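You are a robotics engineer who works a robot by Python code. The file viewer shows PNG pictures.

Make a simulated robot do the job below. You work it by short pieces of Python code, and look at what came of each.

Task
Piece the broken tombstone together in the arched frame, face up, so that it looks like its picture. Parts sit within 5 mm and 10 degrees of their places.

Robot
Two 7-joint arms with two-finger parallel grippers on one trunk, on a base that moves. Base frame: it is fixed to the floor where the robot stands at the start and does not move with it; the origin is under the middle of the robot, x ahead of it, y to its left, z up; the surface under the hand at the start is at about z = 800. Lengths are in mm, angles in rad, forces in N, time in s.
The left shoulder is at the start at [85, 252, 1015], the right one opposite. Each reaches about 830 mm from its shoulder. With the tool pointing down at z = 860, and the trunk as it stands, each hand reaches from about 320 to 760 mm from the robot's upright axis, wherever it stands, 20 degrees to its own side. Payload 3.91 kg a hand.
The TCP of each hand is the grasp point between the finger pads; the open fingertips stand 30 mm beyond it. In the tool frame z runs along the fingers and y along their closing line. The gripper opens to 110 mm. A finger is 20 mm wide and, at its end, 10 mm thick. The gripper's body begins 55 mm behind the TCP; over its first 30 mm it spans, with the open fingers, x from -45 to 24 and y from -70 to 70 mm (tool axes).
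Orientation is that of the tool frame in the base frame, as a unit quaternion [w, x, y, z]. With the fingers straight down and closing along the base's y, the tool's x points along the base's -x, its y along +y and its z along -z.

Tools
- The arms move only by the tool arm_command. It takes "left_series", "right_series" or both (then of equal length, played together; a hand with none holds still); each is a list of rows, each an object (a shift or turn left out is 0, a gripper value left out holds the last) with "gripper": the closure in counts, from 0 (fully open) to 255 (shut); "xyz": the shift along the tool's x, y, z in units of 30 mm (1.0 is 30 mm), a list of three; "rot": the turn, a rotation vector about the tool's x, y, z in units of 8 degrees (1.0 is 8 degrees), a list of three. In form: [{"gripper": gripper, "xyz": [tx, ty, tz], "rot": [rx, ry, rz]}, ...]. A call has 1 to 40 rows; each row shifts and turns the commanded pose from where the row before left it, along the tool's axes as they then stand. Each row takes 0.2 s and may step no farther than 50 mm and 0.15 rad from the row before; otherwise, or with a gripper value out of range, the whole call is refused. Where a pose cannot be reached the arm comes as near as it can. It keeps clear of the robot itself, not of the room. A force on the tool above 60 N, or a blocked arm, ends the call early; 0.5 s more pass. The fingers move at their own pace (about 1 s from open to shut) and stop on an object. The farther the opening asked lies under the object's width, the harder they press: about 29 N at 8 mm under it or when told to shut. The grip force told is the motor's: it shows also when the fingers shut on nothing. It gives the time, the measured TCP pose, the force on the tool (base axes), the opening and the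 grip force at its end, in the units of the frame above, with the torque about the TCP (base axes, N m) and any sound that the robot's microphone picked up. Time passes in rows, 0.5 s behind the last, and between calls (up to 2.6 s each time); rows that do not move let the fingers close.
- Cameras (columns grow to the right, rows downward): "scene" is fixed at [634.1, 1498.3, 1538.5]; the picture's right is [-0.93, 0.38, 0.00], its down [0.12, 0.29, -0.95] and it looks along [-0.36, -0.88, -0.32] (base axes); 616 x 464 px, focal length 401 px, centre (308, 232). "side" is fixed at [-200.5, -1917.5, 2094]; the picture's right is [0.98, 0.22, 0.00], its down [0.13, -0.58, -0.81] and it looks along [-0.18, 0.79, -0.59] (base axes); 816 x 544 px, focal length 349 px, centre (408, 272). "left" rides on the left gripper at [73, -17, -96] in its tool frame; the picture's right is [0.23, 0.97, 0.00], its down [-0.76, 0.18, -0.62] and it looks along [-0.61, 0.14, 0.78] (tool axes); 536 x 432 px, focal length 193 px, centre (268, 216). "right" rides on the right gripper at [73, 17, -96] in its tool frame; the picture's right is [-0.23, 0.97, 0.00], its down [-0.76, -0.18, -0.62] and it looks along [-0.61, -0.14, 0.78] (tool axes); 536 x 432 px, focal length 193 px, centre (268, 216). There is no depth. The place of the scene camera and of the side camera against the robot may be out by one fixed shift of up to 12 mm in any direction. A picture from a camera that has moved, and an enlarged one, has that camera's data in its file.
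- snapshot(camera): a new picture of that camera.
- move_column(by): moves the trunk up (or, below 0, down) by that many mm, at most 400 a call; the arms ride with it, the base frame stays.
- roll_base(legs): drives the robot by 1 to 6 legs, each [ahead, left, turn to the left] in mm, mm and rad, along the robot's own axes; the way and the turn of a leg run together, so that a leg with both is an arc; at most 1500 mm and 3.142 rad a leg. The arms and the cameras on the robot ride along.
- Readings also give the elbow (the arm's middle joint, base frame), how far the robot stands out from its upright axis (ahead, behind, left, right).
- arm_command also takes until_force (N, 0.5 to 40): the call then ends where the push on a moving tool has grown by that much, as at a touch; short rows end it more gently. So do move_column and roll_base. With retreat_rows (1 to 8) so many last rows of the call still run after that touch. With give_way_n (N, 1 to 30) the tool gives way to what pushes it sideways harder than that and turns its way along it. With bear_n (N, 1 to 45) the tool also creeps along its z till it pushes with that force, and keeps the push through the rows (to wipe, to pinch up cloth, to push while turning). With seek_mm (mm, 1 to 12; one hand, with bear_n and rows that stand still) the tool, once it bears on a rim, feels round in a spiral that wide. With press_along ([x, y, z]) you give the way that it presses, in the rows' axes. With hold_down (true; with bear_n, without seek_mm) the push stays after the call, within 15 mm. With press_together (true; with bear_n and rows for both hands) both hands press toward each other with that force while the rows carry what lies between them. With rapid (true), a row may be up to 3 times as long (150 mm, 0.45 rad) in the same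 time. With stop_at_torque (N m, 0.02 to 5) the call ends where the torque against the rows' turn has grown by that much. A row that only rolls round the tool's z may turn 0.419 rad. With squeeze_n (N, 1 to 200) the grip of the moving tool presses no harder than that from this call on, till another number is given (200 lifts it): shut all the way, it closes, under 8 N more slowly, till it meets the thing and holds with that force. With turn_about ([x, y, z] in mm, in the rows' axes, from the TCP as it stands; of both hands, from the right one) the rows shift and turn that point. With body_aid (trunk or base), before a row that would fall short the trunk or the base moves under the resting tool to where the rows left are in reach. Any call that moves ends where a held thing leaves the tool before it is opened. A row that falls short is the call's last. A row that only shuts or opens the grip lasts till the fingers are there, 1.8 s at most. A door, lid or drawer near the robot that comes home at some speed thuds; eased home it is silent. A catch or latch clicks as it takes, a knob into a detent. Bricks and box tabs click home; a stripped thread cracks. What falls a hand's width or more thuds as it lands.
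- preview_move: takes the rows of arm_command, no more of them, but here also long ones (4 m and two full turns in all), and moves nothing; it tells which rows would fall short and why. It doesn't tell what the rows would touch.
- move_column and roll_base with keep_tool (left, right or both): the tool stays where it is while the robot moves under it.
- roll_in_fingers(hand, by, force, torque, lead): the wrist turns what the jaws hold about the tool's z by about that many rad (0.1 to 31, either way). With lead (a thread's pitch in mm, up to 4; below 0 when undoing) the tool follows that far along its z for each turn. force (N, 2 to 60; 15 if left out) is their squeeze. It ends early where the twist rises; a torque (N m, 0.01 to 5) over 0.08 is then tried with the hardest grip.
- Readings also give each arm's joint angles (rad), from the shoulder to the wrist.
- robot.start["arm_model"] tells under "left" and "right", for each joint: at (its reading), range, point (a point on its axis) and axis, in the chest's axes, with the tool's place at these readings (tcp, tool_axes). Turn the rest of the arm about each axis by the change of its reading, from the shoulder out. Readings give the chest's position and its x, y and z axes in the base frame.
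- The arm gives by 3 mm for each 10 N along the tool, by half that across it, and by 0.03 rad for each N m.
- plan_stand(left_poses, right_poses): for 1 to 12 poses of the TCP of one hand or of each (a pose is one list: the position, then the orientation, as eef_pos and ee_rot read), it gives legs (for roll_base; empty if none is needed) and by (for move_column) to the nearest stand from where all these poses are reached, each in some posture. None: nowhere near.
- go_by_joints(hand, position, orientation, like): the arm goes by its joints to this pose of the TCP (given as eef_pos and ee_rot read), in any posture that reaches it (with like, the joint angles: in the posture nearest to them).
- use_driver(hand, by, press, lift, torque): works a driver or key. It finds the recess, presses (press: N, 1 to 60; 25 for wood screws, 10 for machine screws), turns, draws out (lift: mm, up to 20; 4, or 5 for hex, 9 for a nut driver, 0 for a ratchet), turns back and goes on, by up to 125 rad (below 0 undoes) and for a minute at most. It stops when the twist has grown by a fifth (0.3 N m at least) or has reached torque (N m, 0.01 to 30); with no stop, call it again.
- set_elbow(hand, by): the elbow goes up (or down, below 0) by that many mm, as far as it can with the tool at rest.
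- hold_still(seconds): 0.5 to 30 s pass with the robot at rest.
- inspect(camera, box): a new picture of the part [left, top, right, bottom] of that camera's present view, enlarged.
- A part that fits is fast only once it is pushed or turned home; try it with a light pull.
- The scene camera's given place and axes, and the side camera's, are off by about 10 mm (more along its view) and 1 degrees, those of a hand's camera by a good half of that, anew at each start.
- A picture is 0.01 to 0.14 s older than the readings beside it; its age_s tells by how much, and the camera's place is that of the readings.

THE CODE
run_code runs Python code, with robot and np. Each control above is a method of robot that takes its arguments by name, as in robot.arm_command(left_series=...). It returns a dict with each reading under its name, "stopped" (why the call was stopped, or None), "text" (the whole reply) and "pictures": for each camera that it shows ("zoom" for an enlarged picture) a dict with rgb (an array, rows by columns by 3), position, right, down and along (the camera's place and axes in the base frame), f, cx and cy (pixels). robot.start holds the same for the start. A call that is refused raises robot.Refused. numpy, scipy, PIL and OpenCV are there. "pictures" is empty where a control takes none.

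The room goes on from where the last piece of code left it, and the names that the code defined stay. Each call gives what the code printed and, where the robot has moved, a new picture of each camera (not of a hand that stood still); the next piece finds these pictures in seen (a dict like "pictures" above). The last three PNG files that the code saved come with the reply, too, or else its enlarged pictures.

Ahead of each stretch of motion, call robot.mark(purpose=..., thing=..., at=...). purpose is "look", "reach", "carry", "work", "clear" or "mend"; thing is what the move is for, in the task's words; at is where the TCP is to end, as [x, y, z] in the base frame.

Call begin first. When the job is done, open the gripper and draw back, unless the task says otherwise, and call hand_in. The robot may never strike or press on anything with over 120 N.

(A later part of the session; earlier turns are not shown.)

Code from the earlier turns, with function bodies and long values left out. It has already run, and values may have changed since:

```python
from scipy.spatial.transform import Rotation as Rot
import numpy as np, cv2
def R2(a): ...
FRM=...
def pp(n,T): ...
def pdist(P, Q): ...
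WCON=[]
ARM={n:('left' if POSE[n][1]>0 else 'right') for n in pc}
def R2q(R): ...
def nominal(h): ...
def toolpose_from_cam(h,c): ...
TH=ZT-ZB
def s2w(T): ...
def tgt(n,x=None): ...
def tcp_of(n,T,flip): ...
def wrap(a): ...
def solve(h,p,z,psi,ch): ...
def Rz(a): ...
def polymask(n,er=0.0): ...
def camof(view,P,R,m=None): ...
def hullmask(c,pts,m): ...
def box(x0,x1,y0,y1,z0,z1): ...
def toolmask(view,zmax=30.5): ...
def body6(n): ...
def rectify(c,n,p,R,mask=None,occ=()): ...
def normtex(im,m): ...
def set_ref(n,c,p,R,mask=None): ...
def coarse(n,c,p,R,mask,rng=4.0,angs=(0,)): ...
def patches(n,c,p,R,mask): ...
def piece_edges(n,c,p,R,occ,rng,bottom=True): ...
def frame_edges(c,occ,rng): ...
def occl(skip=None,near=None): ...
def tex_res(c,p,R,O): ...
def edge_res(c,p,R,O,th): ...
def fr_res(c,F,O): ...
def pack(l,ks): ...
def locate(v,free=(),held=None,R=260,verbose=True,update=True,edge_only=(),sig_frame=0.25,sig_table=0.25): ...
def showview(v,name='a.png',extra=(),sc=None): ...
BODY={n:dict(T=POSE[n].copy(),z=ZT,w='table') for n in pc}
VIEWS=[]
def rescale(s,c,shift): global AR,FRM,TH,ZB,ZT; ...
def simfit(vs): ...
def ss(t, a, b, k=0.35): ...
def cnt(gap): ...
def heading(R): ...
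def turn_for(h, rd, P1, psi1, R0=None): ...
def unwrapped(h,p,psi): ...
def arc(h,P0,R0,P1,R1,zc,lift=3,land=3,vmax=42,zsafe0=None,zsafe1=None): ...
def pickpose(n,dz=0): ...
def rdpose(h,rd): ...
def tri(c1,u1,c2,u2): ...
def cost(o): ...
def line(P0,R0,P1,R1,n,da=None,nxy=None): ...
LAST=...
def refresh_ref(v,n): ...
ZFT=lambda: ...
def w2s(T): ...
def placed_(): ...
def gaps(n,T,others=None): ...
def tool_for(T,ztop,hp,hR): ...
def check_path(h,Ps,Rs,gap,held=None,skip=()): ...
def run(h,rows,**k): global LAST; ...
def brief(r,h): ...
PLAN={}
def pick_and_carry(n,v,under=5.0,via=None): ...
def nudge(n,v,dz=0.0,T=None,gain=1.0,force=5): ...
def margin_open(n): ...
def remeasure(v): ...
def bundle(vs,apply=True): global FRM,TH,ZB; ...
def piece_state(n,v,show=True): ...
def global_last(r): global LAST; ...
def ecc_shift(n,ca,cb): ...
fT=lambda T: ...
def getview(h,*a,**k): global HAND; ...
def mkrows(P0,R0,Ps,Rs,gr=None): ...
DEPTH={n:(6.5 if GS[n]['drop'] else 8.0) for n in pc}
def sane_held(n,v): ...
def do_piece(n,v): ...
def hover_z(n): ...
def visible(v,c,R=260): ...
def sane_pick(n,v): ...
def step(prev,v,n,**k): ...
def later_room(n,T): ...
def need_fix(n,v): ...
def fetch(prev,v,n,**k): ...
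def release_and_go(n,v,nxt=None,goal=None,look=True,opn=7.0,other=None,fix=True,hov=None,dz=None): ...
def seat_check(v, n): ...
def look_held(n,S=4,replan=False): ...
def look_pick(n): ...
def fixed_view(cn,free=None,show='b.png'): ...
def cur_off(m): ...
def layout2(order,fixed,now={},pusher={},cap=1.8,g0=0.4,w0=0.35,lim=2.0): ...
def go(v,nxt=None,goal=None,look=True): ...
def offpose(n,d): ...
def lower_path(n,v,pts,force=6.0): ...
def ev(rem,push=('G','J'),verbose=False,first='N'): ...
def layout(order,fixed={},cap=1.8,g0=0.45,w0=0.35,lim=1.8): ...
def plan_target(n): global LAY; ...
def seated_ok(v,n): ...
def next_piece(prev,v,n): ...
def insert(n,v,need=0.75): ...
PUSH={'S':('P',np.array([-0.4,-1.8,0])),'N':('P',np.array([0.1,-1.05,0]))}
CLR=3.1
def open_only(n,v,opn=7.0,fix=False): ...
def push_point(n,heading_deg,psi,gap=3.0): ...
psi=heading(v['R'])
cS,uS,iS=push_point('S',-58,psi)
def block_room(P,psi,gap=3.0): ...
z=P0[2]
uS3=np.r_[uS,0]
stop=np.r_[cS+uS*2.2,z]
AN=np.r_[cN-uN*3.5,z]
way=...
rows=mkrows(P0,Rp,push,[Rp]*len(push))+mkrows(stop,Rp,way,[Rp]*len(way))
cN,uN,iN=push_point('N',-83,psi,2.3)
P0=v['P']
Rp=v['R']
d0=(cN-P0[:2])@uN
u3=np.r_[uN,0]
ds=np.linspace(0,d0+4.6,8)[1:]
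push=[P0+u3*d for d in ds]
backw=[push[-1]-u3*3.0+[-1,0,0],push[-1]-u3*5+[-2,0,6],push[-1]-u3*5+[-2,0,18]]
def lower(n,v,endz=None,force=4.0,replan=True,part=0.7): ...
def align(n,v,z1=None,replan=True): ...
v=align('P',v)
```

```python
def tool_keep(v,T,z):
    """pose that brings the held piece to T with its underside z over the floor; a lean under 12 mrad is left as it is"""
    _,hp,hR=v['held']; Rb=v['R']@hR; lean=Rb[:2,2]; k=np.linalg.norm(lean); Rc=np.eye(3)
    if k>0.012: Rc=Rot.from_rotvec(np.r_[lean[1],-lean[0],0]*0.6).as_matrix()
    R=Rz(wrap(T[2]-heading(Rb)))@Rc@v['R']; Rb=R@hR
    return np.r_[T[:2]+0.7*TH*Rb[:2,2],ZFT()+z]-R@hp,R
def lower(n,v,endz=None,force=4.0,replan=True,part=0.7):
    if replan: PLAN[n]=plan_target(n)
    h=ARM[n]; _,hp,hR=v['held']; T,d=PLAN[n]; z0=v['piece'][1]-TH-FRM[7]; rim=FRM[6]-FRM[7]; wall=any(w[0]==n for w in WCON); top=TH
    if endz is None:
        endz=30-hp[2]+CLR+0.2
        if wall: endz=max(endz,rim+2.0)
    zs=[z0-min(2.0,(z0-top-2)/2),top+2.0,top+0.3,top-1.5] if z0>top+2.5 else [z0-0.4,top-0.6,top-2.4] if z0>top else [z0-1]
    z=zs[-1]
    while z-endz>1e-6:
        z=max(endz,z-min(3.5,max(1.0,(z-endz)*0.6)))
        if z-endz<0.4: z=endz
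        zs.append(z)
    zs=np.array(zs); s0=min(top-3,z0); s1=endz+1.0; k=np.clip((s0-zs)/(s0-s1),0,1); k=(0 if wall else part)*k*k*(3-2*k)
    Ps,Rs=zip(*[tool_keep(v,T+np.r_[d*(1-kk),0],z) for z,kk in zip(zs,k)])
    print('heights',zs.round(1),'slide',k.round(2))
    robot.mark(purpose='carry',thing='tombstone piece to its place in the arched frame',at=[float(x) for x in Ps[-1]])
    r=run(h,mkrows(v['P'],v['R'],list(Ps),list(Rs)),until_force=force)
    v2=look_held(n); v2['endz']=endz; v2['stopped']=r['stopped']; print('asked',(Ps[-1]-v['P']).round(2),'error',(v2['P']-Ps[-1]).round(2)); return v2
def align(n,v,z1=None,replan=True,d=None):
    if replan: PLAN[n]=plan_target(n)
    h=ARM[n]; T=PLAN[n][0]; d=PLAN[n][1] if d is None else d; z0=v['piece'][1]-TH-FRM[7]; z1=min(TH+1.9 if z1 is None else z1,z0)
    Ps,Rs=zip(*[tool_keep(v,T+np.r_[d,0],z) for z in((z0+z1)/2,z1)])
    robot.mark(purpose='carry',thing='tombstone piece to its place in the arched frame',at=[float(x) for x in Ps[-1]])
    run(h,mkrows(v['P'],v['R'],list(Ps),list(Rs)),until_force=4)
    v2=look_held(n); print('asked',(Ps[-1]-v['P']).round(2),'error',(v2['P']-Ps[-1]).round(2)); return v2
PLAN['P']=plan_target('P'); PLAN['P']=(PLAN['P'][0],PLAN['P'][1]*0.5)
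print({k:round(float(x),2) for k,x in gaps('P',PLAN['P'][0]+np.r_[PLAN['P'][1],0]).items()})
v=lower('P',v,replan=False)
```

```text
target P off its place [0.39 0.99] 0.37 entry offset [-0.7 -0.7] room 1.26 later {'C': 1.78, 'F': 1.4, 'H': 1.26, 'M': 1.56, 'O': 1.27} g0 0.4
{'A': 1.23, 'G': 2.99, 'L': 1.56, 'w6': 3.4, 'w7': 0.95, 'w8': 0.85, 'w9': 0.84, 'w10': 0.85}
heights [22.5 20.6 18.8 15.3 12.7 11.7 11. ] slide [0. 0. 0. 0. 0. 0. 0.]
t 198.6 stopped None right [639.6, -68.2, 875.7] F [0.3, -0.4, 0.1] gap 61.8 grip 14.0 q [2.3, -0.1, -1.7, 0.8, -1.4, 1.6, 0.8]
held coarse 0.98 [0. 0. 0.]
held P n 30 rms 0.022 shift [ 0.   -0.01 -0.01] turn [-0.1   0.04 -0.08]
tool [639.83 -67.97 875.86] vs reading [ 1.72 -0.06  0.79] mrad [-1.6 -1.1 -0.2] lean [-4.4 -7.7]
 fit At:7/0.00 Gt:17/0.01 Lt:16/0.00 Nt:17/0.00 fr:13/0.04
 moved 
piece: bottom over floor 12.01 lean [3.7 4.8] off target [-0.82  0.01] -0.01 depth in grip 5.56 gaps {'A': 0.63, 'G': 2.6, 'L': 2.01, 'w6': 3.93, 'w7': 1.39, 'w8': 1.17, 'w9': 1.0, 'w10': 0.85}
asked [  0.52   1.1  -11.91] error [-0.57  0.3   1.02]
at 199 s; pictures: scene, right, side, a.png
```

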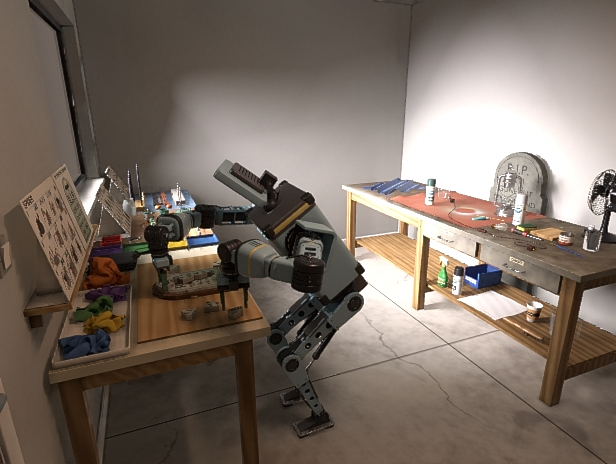

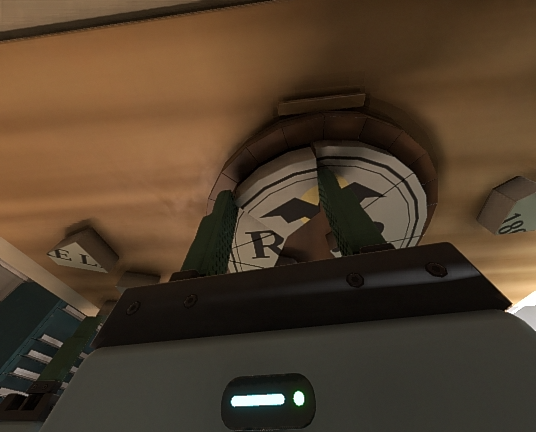

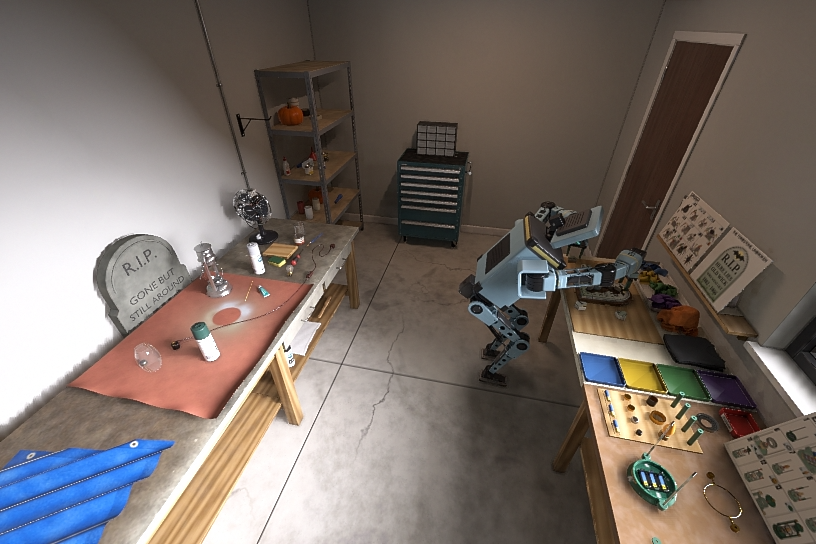

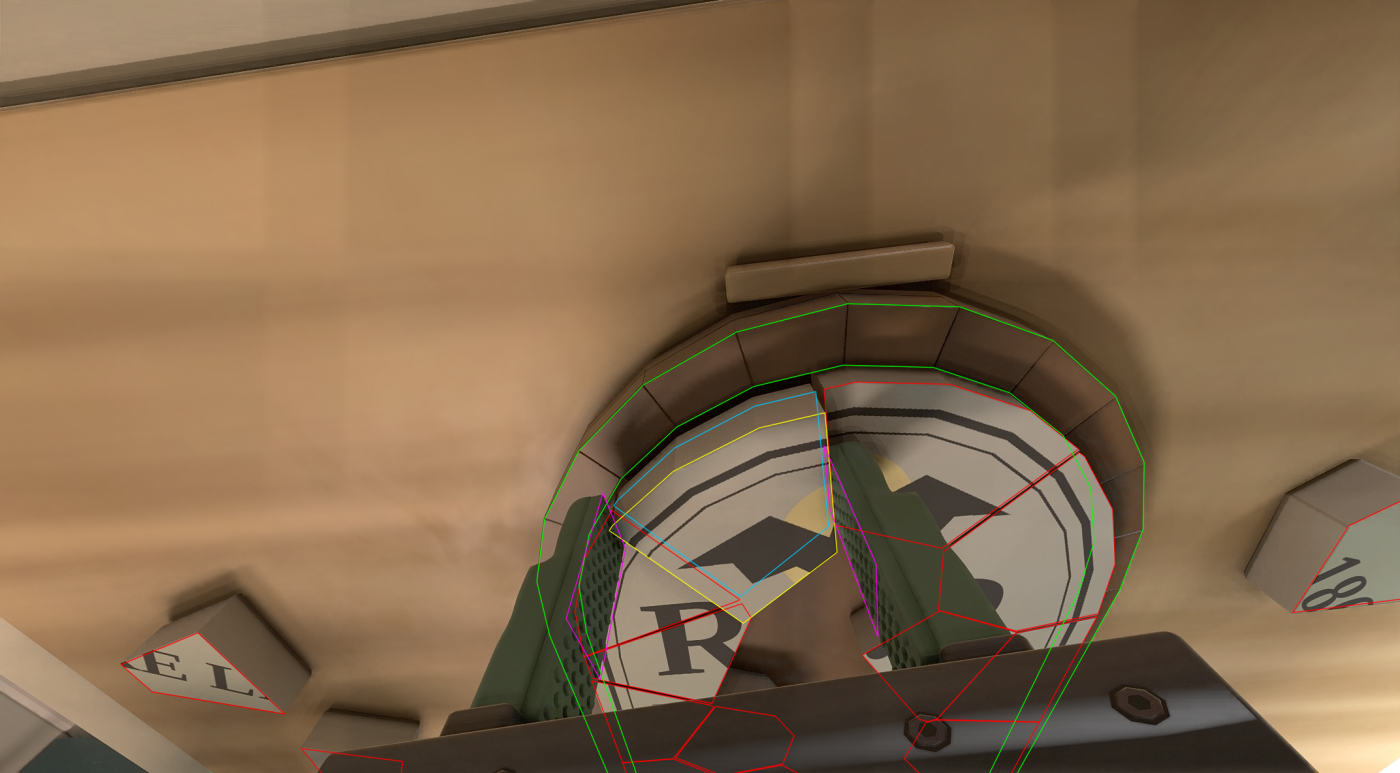

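```python
v=align('P',v,z1=8.5,replan=False,d=np.array([-0.25,-0.2]))
g_=gaps('P',v['piece'][0]); assert min(x for k,x in g_.items() if k[0]=='w')>0.3 and LAST['stopped'] is None
v=open_only('P',v); seated_ok(v,'P')
```

```text
t 199.3 stopped None right [638.5, -67.3, 872.3] F [0.7, 0.0, -0.5] gap 61.8 grip 14.3 q [2.3, -0.1, -1.7, 0.8, -1.4, 1.6, 0.8]
held coarse 0.98 [0. 0. 0.]
held P n 30 rms 0.019 shift [-0.04  0.01  0.07] turn [ 0.12 -0.07  0.1 ]
tool [639.93 -68.08 872.39] vs reading [1.15 0.65 0.71] mrad [-1.5 -1.1 -1.5] lean [-4.5 -7.6]
 fit At:8/0.00 Gt:17/0.00 Lt:16/0.00 Nt:17/0.00 fr:12/0.03
 moved 
piece: bottom over floor 8.47 lean [5.4 2.7] off target [-0.75 -0.11] -0.1 depth in grip 5.5 gaps {'A': 0.81, 'G': 2.66, 'L': 1.94, 'w6': 3.87, 'w7': 1.38, 'w8': 1.18, 'w9': 1.02, 'w10': 0.88}
asked [ 0.62 -0.14 -3.51] error [-0.51  0.03  0.04]
t 199.9 stopped None right [638.5, -67.4, 872.0] F [-0.4, 0.3, -0.2] gap 68.8 grip 0.1 q [2.3, -0.1, -1.7, 0.8, -1.4, 1.6, 0.8]
tool [639.97 -68.18 872.03] vs reading [1.18 0.65 0.65] mrad [-1.4 -1.2 -1.8] lean [-4.3 -7.6]
 fit At:14/0.00 Gt:18/0.01 Lt:15/0.00 Nt:15/0.00 Pt:33/0.00 fr:14/0.05
 moved P(-0.04,-0.10,-0.14d)
hand moved [ 0.04 -0.1  -0.37] tips over tops 2.53
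P: dz 0.09 tilt 0.2 marks 33
off [-0.4   0.79  0.  ] gaps {'A': 0.79, 'G': 2.61, 'L': 1.92, 'w6': 3.94, 'w7': 1.5, 'w8': 1.3, 'w9': 1.11, 'w10': 0.94}
at 200 s; pictures: scene, right, side, a.png
```

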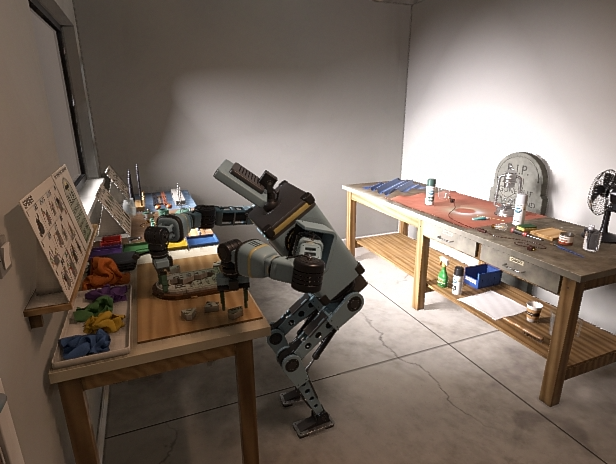

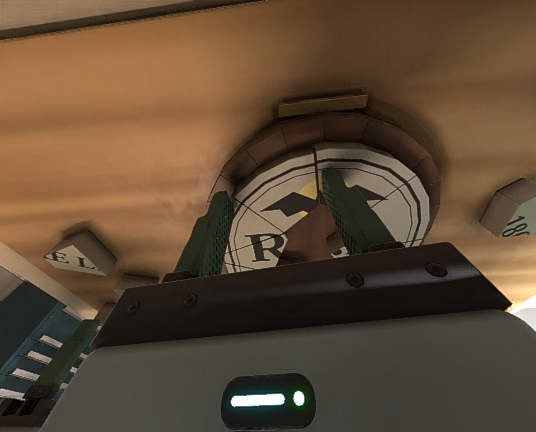

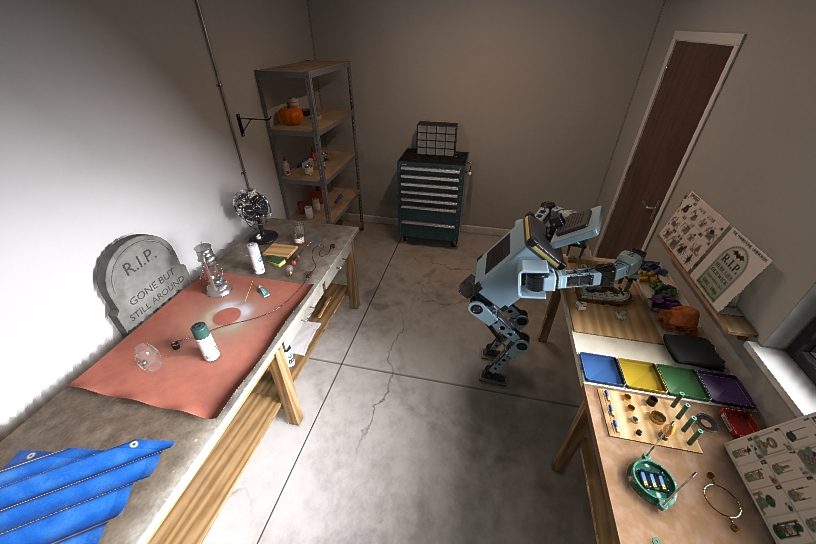

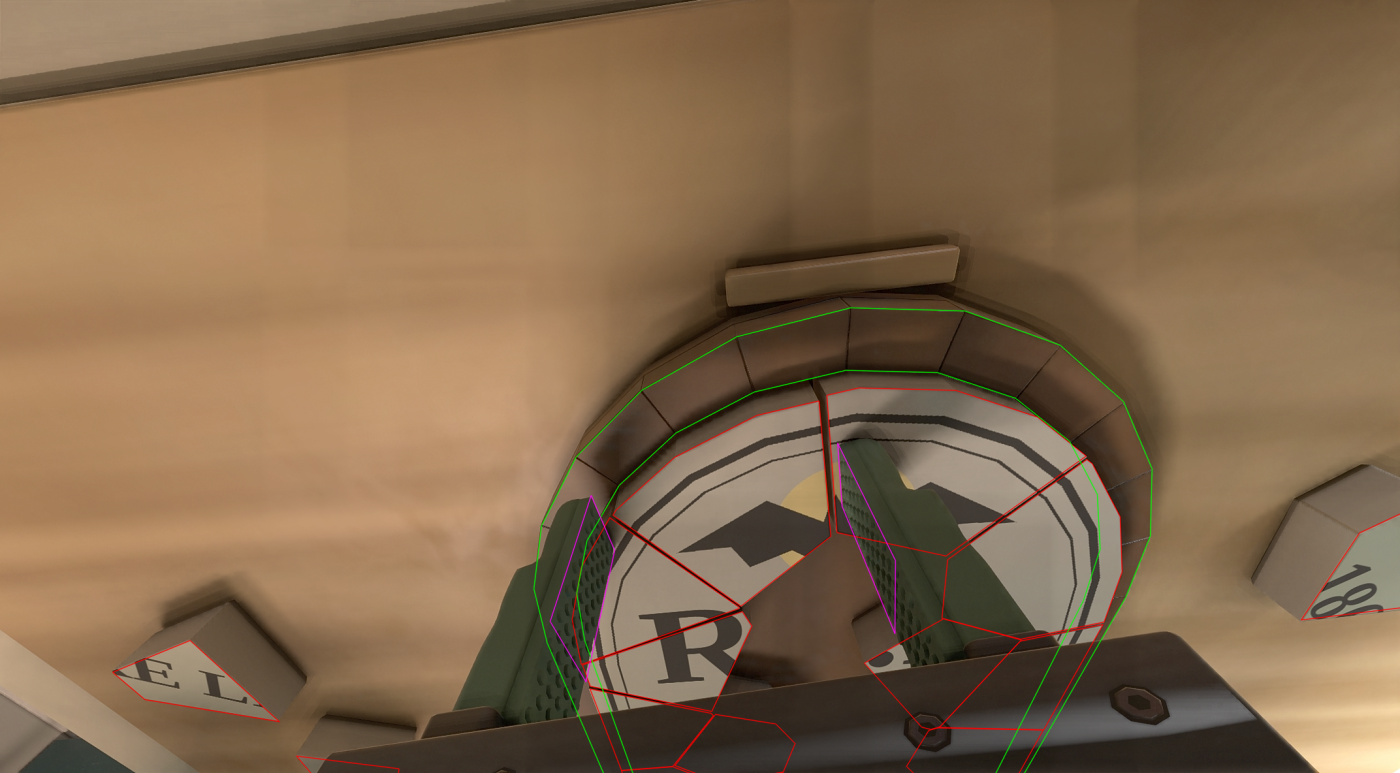

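```python
def insert(n,v,need=0.75):
    PLAN[n]=plan_target(n); room=min(gaps(n,PLAN[n][0]+np.r_[PLAN[n][1],0]).values())
    if room<1.9:
        v=align(n,v,replan=False); globals()['v']=v; assert LAST['stopped'] is None
        PLAN[n]=plan_target(n); assert min(gaps(n,PLAN[n][0]+np.r_[PLAN[n][1],0]).values())>need
        assert v['piece'][1]-TH-ZFT()>0.15 and np.linalg.norm((v['piece'][0]-PLAN[n][0])[:2]-PLAN[n][1])<1.3
    return lower(n,v,replan=False)
v=go(v,'M'); sane_pick('M',v)
v=pick_and_carry('M',v); sane_held('M',v)
v=insert('M',v); need_fix('M',v)
```

```text
t 202.9 stopped None right [582.1, -298.9, 875.9] F [0.6, 0.1, -0.1] gap 64.6 grip 0.0 q [2.3, 0.7, -1.7, 1.6, -1.4, 1.6, -0.2]
tool [ 583.51 -298.64  875.46] vs reading [-0.01  1.26  0.58] mrad [ 0.4 -1.4  0.6] lean [-1.6  3.3]
 fit Dt:30/0.01 Et:33/0.01 Jt:21/0.00 Mt:22/0.02 Me:7/0.06 Nt:8/0.00 Ot:15/0.02 Oe:8/0.07 St:10/0.02 fr:8/0.02
 moved M(0.17,0.23,0.06d)
edges M {0: (-0.0, -0.29), 1: (-0.14, -0.01), 2: (0.0, -0.05), 3: (-0.05, -0.07), 4: (-0.05, 0.0)} swell -0.05 d [-0.064  0.038 -0.002]
to the grasp [ -0.9   0.9 -19.4] -0.15
target M off its place [-1.72 -0.12] -0.0 entry offset [ 1.3 -0. ] room 1.56 later {'C': 1.78, 'F': 1.39, 'H': 1.26, 'O': 1.22} g0 0.4
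off by [ -0.9   0.9 -19.4] room down (52.1, 'finger', 'frame', 2) room on the way (6.8, 'piece', 'T', 12) rows 13
t 204.8 stopped None right [581.6, -298.5, 857.5] F [0.2, 0.4, -0.6] gap 51.4 grip 14.4 q [2.3, 0.7, -1.7, 1.6, -1.5, 1.6, -0.1]
t 207.8 stopped None right [450.0, -134.2, 892.4] F [0.6, 0.2, -0.4] gap 51.4 grip 14.0 q [2.4, 0.3, -1.6, 1.9, -1.4, 1.6, -0.4]
held coarse 0.97 [-0.2 -0.1  0. ]
held M n 22 rms 0.034 shift [ 0.06 -0.13 -0.27] turn [-0.22 -0.09  0.08]
tool [ 450.11 -133.32  891.68] vs reading [-2.09  1.69  0.77] mrad [0.4 0.1 1.1] lean [-2.1 -1.4]
 fit At:6/0.00 Bt:17/0.01 Dt:8/0.01 Et:13/0.01 Gt:18/0.01 It:22/0.02 Kt:5/0.02 Lt:31/0.01 Nt:17/0.01 Oe:1/0.04 Pt:13/0.01 Qt:21/0.01 Rt:24/0.01 St:17/0.02 Tt:20/0.01 fr:7/0.03
 moved A(-0.08,-0.26,0.13d) G(-0.04,-0.36,0.17d) N(0.34,-0.06,-0.07d) O(0.66,-0.08,0.21d)
piece: bottom over floor 27.74 lean [-2.1  1.3] off target [2.25 0.93] -0.35 depth in grip 5.57 gaps {'D': 2.87, 'E': 1.91, 'I': 1.76, 'T': 0.73}
target M off its place [-1.69 -0.08] -0.0 entry offset [ 1.4 -0.1] room 1.64 later {'C': 1.8, 'F': 1.39, 'H': 1.3, 'O': 1.15} g0 0.4
t 208.6 stopped None right [449.5, -135.3, 887.0] F [-0.4, -0.2, -0.7] gap 51.4 grip 14.6 q [2.4, 0.3, -1.6, 1.9, -1.4, 1.6, -0.4]
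held coarse 0.98 [0. 0. 0.]
held M n 22 rms 0.032 shift [-0.02 -0.01  0.03] turn [-0.05 -0.03 -0.04]
tool [ 449.38 -134.3   886.57] vs reading [-0.04  1.02  0.83] mrad [0.7 1.  0.2] lean [-1.9 -1.3]
 fit At:5/0.00 Bt:18/0.01 Dt:9/0.01 Et:18/0.00 Gt:16/0.01 It:22/0.02 Kt:5/0.02 Lt:31/0.01 Nt:9/0.01 Oe:1/0.04 Pt:9/0.01 Qt:21/0.01 Rt:24/0.01 St:17/0.01 Tt:20/0.01 fr:7/0.01
 moved A(-0.03,-0.26,0.13d) O(0.60,-0.08,-0.01d)
piece: bottom over floor 22.6 lean [-3.3  1.3] off target [ 1.5  -0.06] 0.19 depth in grip 5.54 gaps {'D': 1.66, 'E': 1.57, 'I': 1.65, 'T': 1.61}
asked [-0.86 -1.   -4.66] error [ 0.12  0.03 -0.45]
target M off its place [-1.7 -0.1] -0.03 entry offset [ 1.4 -0.1] room 1.66 later {'C': 1.8, 'F': 1.41, 'H': 1.31, 'O': 1.17} g0 0.4
heights [22.2 20.6 18.8 15.3 11.8 10.   8.8] slide [0.   0.   0.   0.19 0.6  0.7  0.7 ]
t 210.4 stopped None right [447.7, -136.0, 874.1] F [0.1, -0.3, 0.0] gap 51.4 grip 13.9 q [2.4, 0.4, -1.6, 1.9, -1.4, 1.6, -0.4]
held coarse 0.98 [0. 0. 0.]
held M n 21 rms 0.031 shift [ 0.01  0.   -0.01] turn [0.01 0.02 0.02]
tool [ 447.74 -135.06  872.63] vs reading [-0.76  1.31  0.41] mrad [1.9 0.3 2.1] lean [-1.8 -1.3]
 fit Bt:14/0.01 Dt:12/0.01 Et:23/0.01 Gt:11/0.01 It:21/0.02 Kt:5/0.02 Lt:22/0.01 Nt:7/0.01 Qt:20/0.01 Rt:24/0.01 St:14/0.01 Tt:20/0.01 fr:4/0.01
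 moved 
piece: bottom over floor 8.67 lean [-3.1  1.1] off target [-0.12 -0.81] 0.17 depth in grip 5.54 gaps {'D': 0.09, 'E': 1.84, 'I': 0.66, 'T': 2.38}
asked [ -1.13   0.07 -13.77] error [-0.51 -0.84 -0.17]
as it is 1.73 off its place 2.05 eased 1.73 {'F': (1.43, 1.43), 'H': (1.31, 1.31), 'O': (1.16, 1.16)}
at 210 s; pictures: scene, right, side, a.png
```

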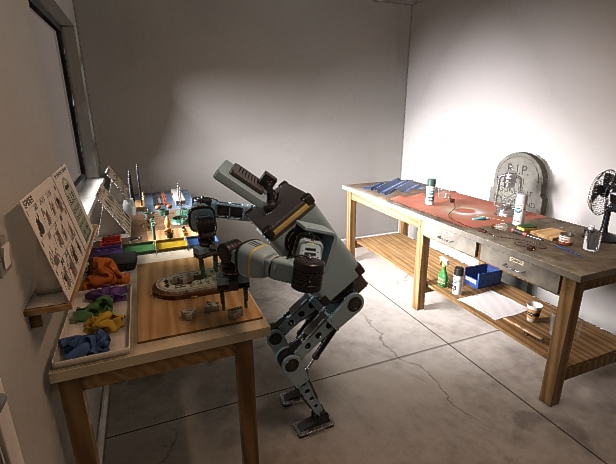

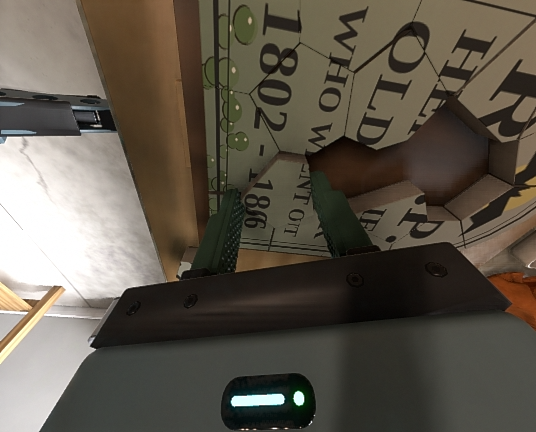

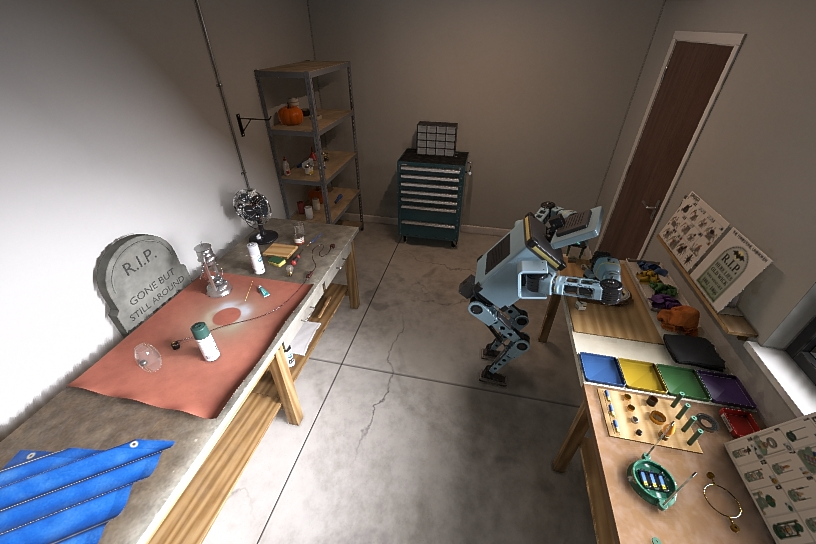

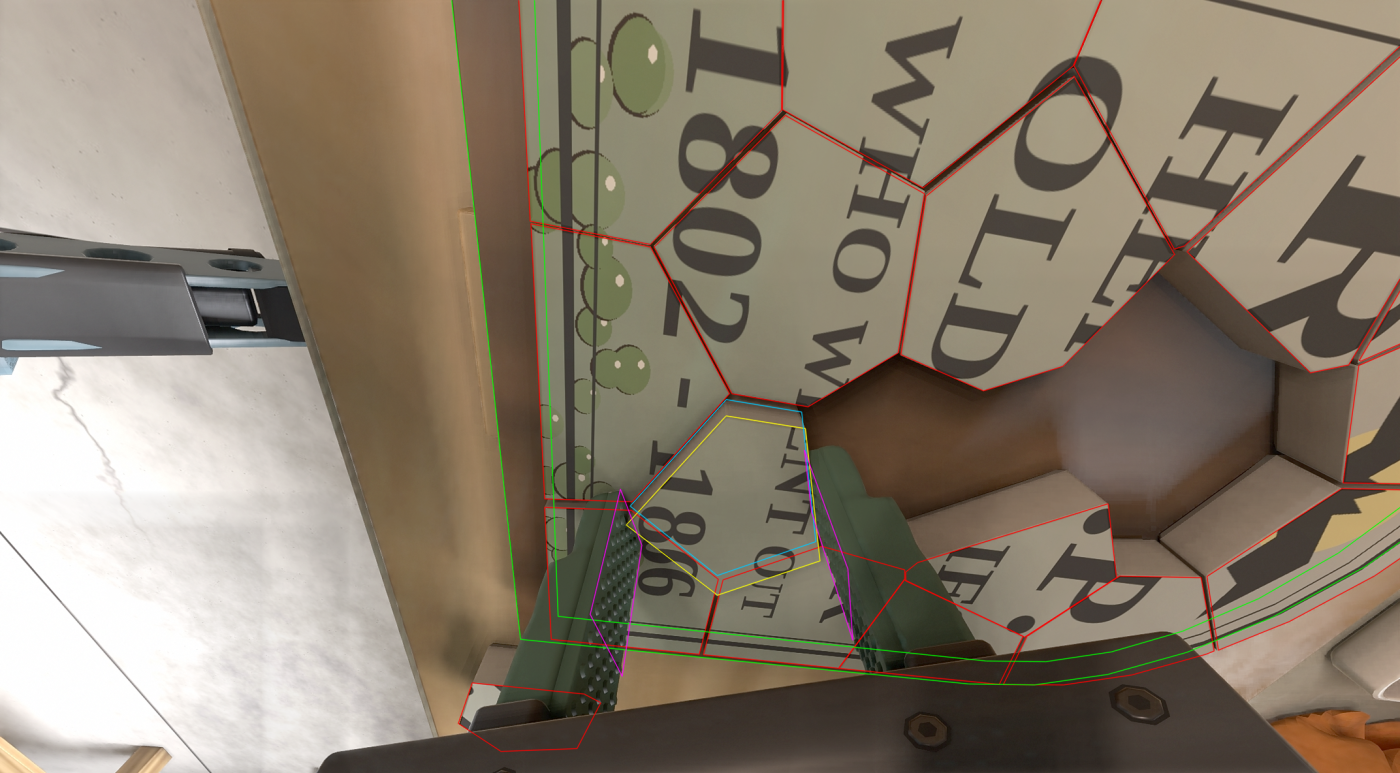

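```python
v=next_piece('M',v,'O')
```

```text
t 211.0 stopped None right [447.7, -136.0, 874.1] F [0.8, 0.2, 0.8] gap 58.4 grip 0.0 q [2.4, 0.4, -1.6, 1.9, -1.4, 1.6, -0.4]
tool [ 447.74 -135.11  872.59] vs reading [-0.85  1.37  0.47] mrad [2.1 0.3 1.9] lean [-1.8 -1.1]
 fit Bt:14/0.02 Dt:17/0.01 Et:28/0.01 Gt:11/0.01 It:22/0.02 Kt:5/0.01 Lt:22/0.01 Mt:22/0.01 Nt:7/0.00 Qt:20/0.01 Rt:24/0.01 St:12/0.01 Tt:20/0.01 fr:4/0.01
 moved M(0.04,-0.04,-0.07d)
hand moved [ 0.   -0.04 -0.04] tips over tops 3.1
M: dz 0.00 tilt 0.1 marks 22
off [-1.79 -0.94  0.  ] gaps {'D': 0.16, 'E': 1.81, 'I': 0.73, 'T': 2.44}
t 213.1 stopped None right [390.5, -270.9, 876.2] F [0.5, 0.2, 0.6] gap 77.3 grip 0.1 q [2.3, 0.8, -1.5, 2.4, -1.4, 1.6, -0.7]
tool [ 390.08 -269.04  876.78] vs reading [-0.34  1.42  0.97] mrad [0.3 0.5 0.7] lean [-0.8  1.5]
 fit Dt:38/0.02 Et:33/0.01 Jt:21/0.00 Mt:14/0.01 Ot:15/0.01 Oe:8/0.05 fr:9/0.04
 moved D(-0.26,0.03,-0.14d) J(-0.14,-0.27,-0.12d) O(-0.01,-0.18,0.05d)
edges O {1: (-0.02, -0.03), 2: (0.05, -0.04), 3: (0.06, 0.29), 4: (-0.15, -0.15), 5: (0.03, 0.13), 6: (0.04, 0.03)} swell 0.03 d [-0.003 -0.026  0.001]
to the grasp [  0.4  -1.5 -20.7] 0.14
target O off its place [ 1.06 -1.06] 0.42 entry offset [-1.2  0.6] room 1.15 later {'C': 1.8, 'F': 1.41, 'H': 1.31} g0 0.4
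off by [  0.4  -1.5 -20.7] room down (11.7, 'finger', 'frame', 2) room on the way (6.8, 'piece', 'S', 13) rows 14
t 215.1 stopped None right [391.2, -272.1, 855.6] F [0.5, -0.2, -0.2] gap 65.1 grip 13.4 q [2.3, 0.8, -1.6, 2.4, -1.5, 1.6, -0.7]
t 218.2 stopped None right [597.4, -107.9, 891.6] F [0.0, 0.5, -0.1] gap 65.1 grip 13.2 q [2.3, 0.1, -1.5, 1.3, -1.5, 1.7, -2.2]
held coarse 0.94 [0. 0. 0.]
held O n 15 rms 0.009 shift [-0.26  0.04  0.16] turn [ 0.06 -0.1  -0.19]
tool [ 596.9  -108.2   891.09] vs reading [-0.99  0.1   0.56] mrad [1.3 2.3 1. ] lean [4.7 1. ]
 fit At:16/0.00 Bt:22/0.01 Et:13/0.01 Gt:18/0.01 Jt:21/0.00 Lt:9/0.00 Nt:19/0.00 Pt:15/0.00 Rt:12/0.01 St:21/0.01 fr:15/0.03
 moved A(-0.04,-0.30,0.11d)
piece: bottom over floor 26.72 lean [-6.6 -0.1] off target [-0.44  0.2 ] 0.1 depth in grip 5.14 gaps {'A': 2.11, 'G': 1.81, 'L': 0.68, 'N': 0.64, 'P': 0.83, 'S': 1.74}
at 218 s; pictures: scene, right, side, a.png
```

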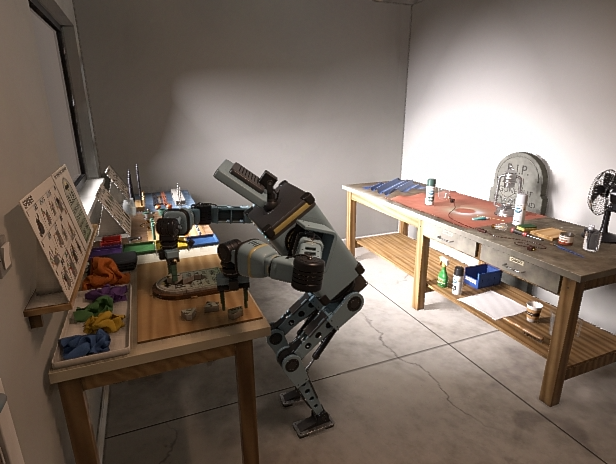

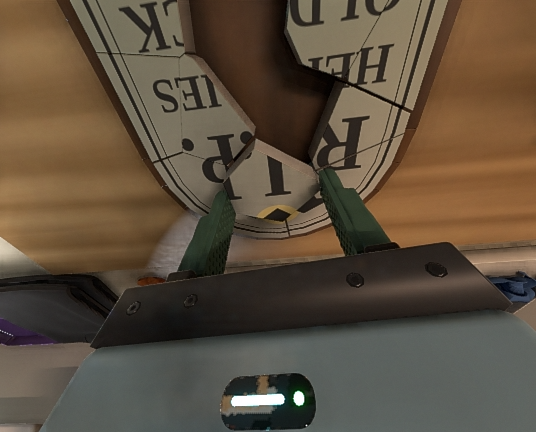

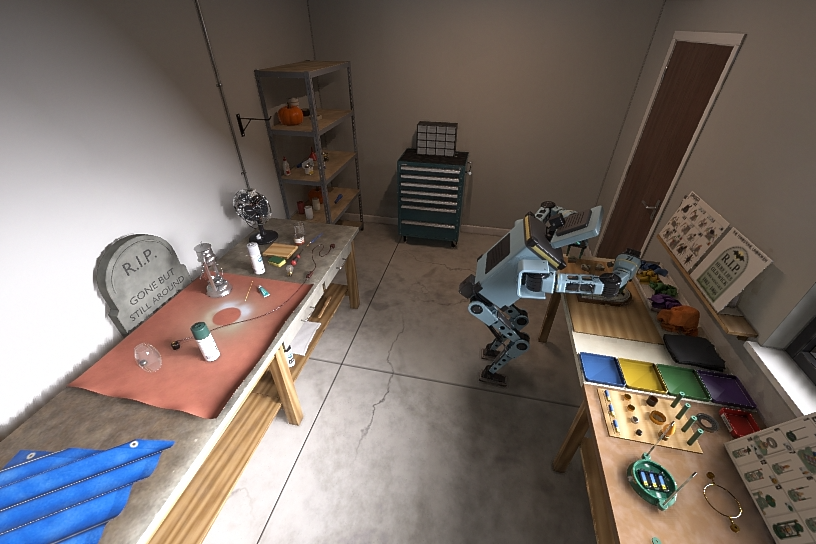

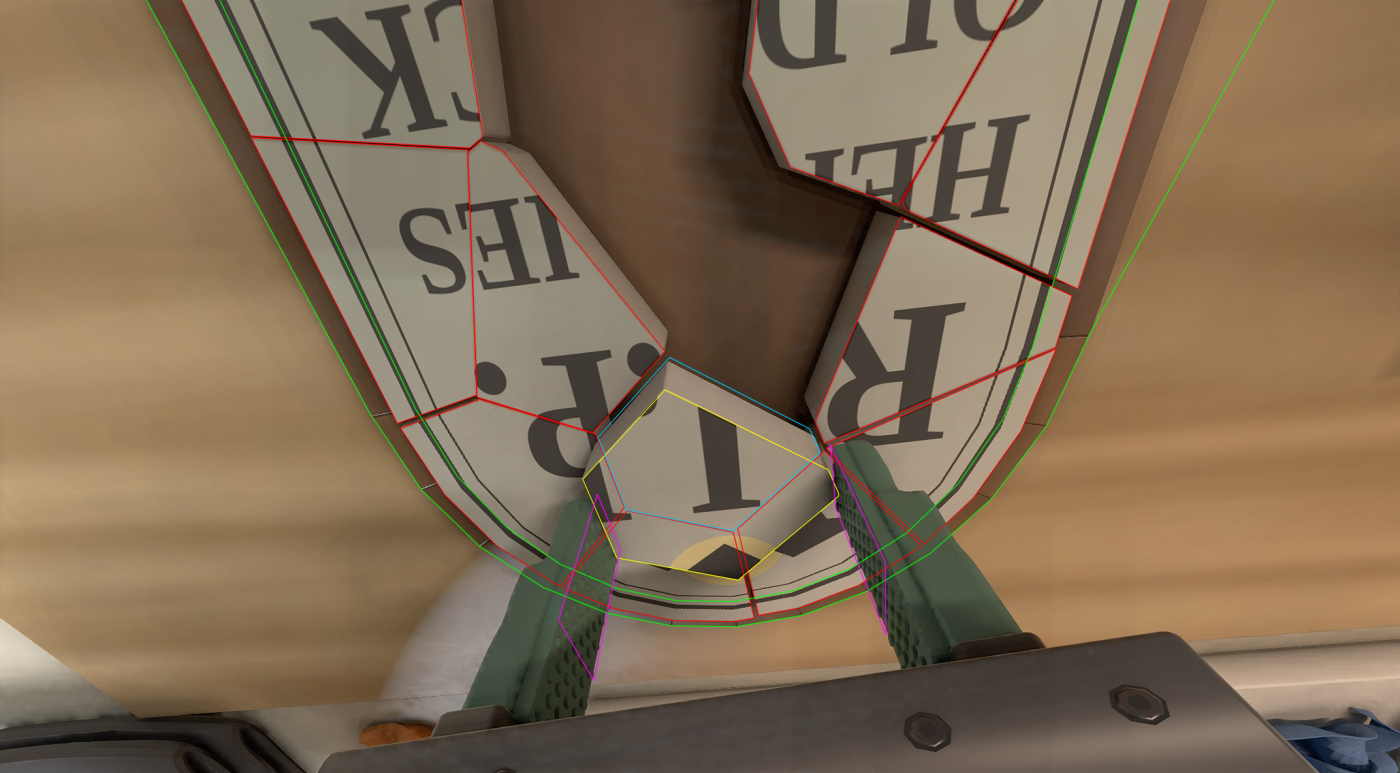

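```python
v=insert('O',v)
print(need_fix('O',v))
```

```text
target O off its place [ 0.92 -1.02] 0.34 entry offset [-1.1  0.6] room 1.14 later {'C': 1.8, 'F': 1.41, 'H': 1.34} g0 0.4
t 219.1 stopped None right [596.6, -108.1, 888.5] F [0.1, 1.3, -0.8] gap 65.1 grip 13.5 q [2.3, 0.1, -1.5, 1.3, -1.5, 1.7, -2.1]
held coarse 0.94 [0. 0. 0.]
held O n 15 rms 0.013 shift [-0.07 -0.01  0.12] turn [ 0.02 -0.11  0.01]
tool [ 595.71 -108.    887.53] vs reading [-1.17 -0.36  1.47] mrad [1.4 1.3 2.2] lean [4.8 0.8]
 fit At:14/0.00 Bt:20/0.01 Et:15/0.01 Gt:18/0.01 Jt:21/0.00 Lt:13/0.00 Nt:19/0.01 Pt:16/0.01 Rt:13/0.01 St:20/0.01 fr:15/0.03
 moved 
piece: bottom over floor 23.04 lean [-8.5  0.2] off target [-1.43  0.37] 0.09 depth in grip 5.01 gaps {'A': 1.99, 'G': 1.2, 'L': 1.81, 'N': 0.97, 'P': 1.48, 'S': 1.09}
asked [-0.88  0.42 -3.63] error [-0.31 -0.22  0.07]
target O off its place [ 0.94 -0.99] 0.23 entry offset [-1.2  0.6] room 1.13 later {'C': 1.8, 'F': 1.42, 'H': 1.34} g0 0.4
heights [22.6 20.6 18.8 15.3 11.8  9.7  8.3] slide [0.   0.   0.   0.18 0.57 0.7  0.7 ]
t 220.9 stopped None right [598.3, -107.9, 874.0] F [0.6, 0.2, -0.5] gap 65.1 grip 13.1 q [2.3, 0.1, -1.5, 1.3, -1.5, 1.6, -2.1]
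held coarse 0.95 [0. 0. 0.]
held O n 15 rms 0.009 shift [ 0.05  0.01 -0.07] turn [-0.03 -0.01 -0.02]
tool [ 597.22 -107.79  873.79] vs reading [-2.67 -0.49  0.97] mrad [-0.3  3.8  0.6] lean [-0.5  2.6]
 fit At:16/0.00 Bt:19/0.01 Et:12/0.01 Gt:18/0.01 Jt:21/0.00 Lt:18/0.00 Nt:18/0.00 Pt:18/0.01 Rt:12/0.01 St:21/0.01 fr:14/0.03
 moved 
piece: bottom over floor 9.38 lean [-3.3 -2.1] off target [-0.15  0.61] -0.1 depth in grip 5.09 gaps {'A': 1.62, 'G': 1.55, 'L': 0.77, 'N': 1.0, 'P': 0.33, 'S': 2.36}
asked [  0.99  -0.16 -14.72] error [0.52 0.37 0.98]
as it is 1.71 off its place 0.89 eased 1.8 {'F': (1.27, 1.42), 'H': (1.33, 1.34)}
True
at 221 s; pictures: scene, right, side, a.png
```

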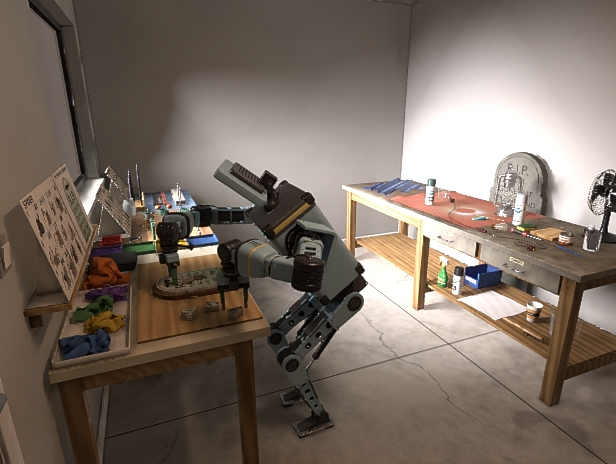

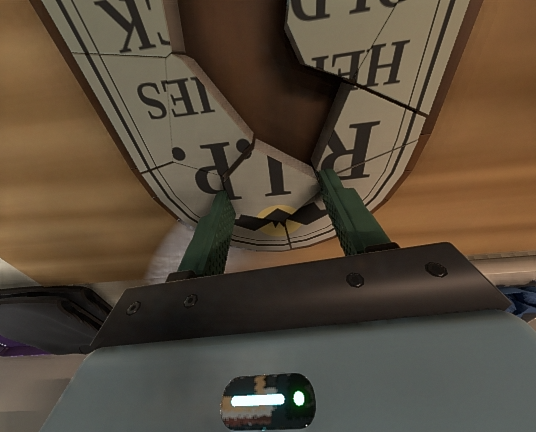

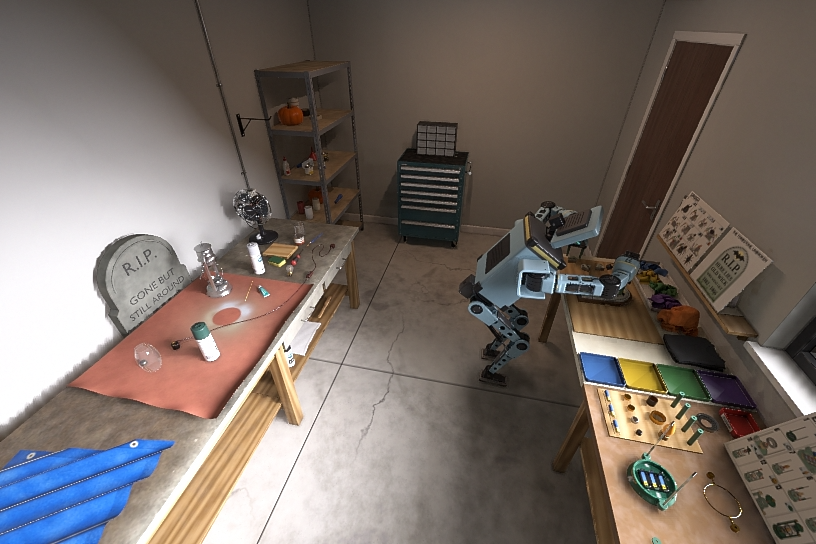

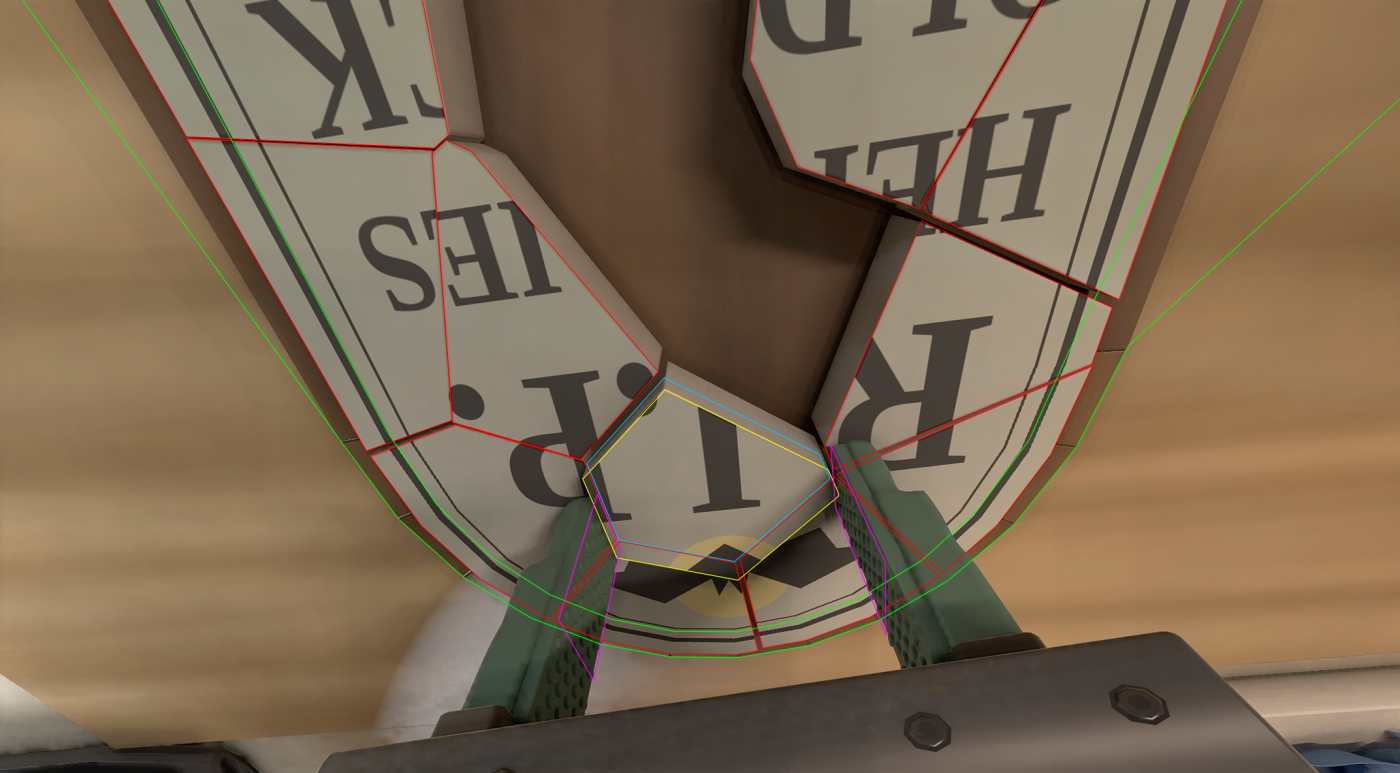

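```python
v=open_only('O',v); seated_ok(v,'O')
print(heading(v['R']), LAST["right joints allow a turn about the tool's z of"])
```

```text
t 221.5 stopped None right [598.4, -107.8, 873.9] F [-0.7, -0.5, -0.3] gap 71.9 grip 0.0 q [2.3, 0.1, -1.5, 1.3, -1.5, 1.6, -2.1]
tool [ 597.19 -107.71  873.75] vs reading [-2.8  -0.51  0.92] mrad [-0.3  3.3  0.6] lean [0.  2.5]
 fit At:13/0.00 Bt:19/0.01 Et:12/0.01 Gt:18/0.01 Jt:21/0.00 Lt:25/0.01 Nt:19/0.00 Ot:15/0.01 Pt:23/0.00 Rt:12/0.01 St:21/0.01 fr:13/0.02
 moved O(-0.12,0.11,-0.18d)
hand moved [-0.03  0.07 -0.04] tips over tops 4.26
O: dz -0.23 tilt 0.2 marks 15
off [ 0.69 -0.26 -0.  ] gaps {'A': 1.57, 'G': 1.5, 'L': 0.85, 'N': 1.12, 'P': 0.2, 'S': 2.36}
-3.013353548704353 [5.236, -0.698]
at 222 s; pictures: scene, right, side, a.png
```

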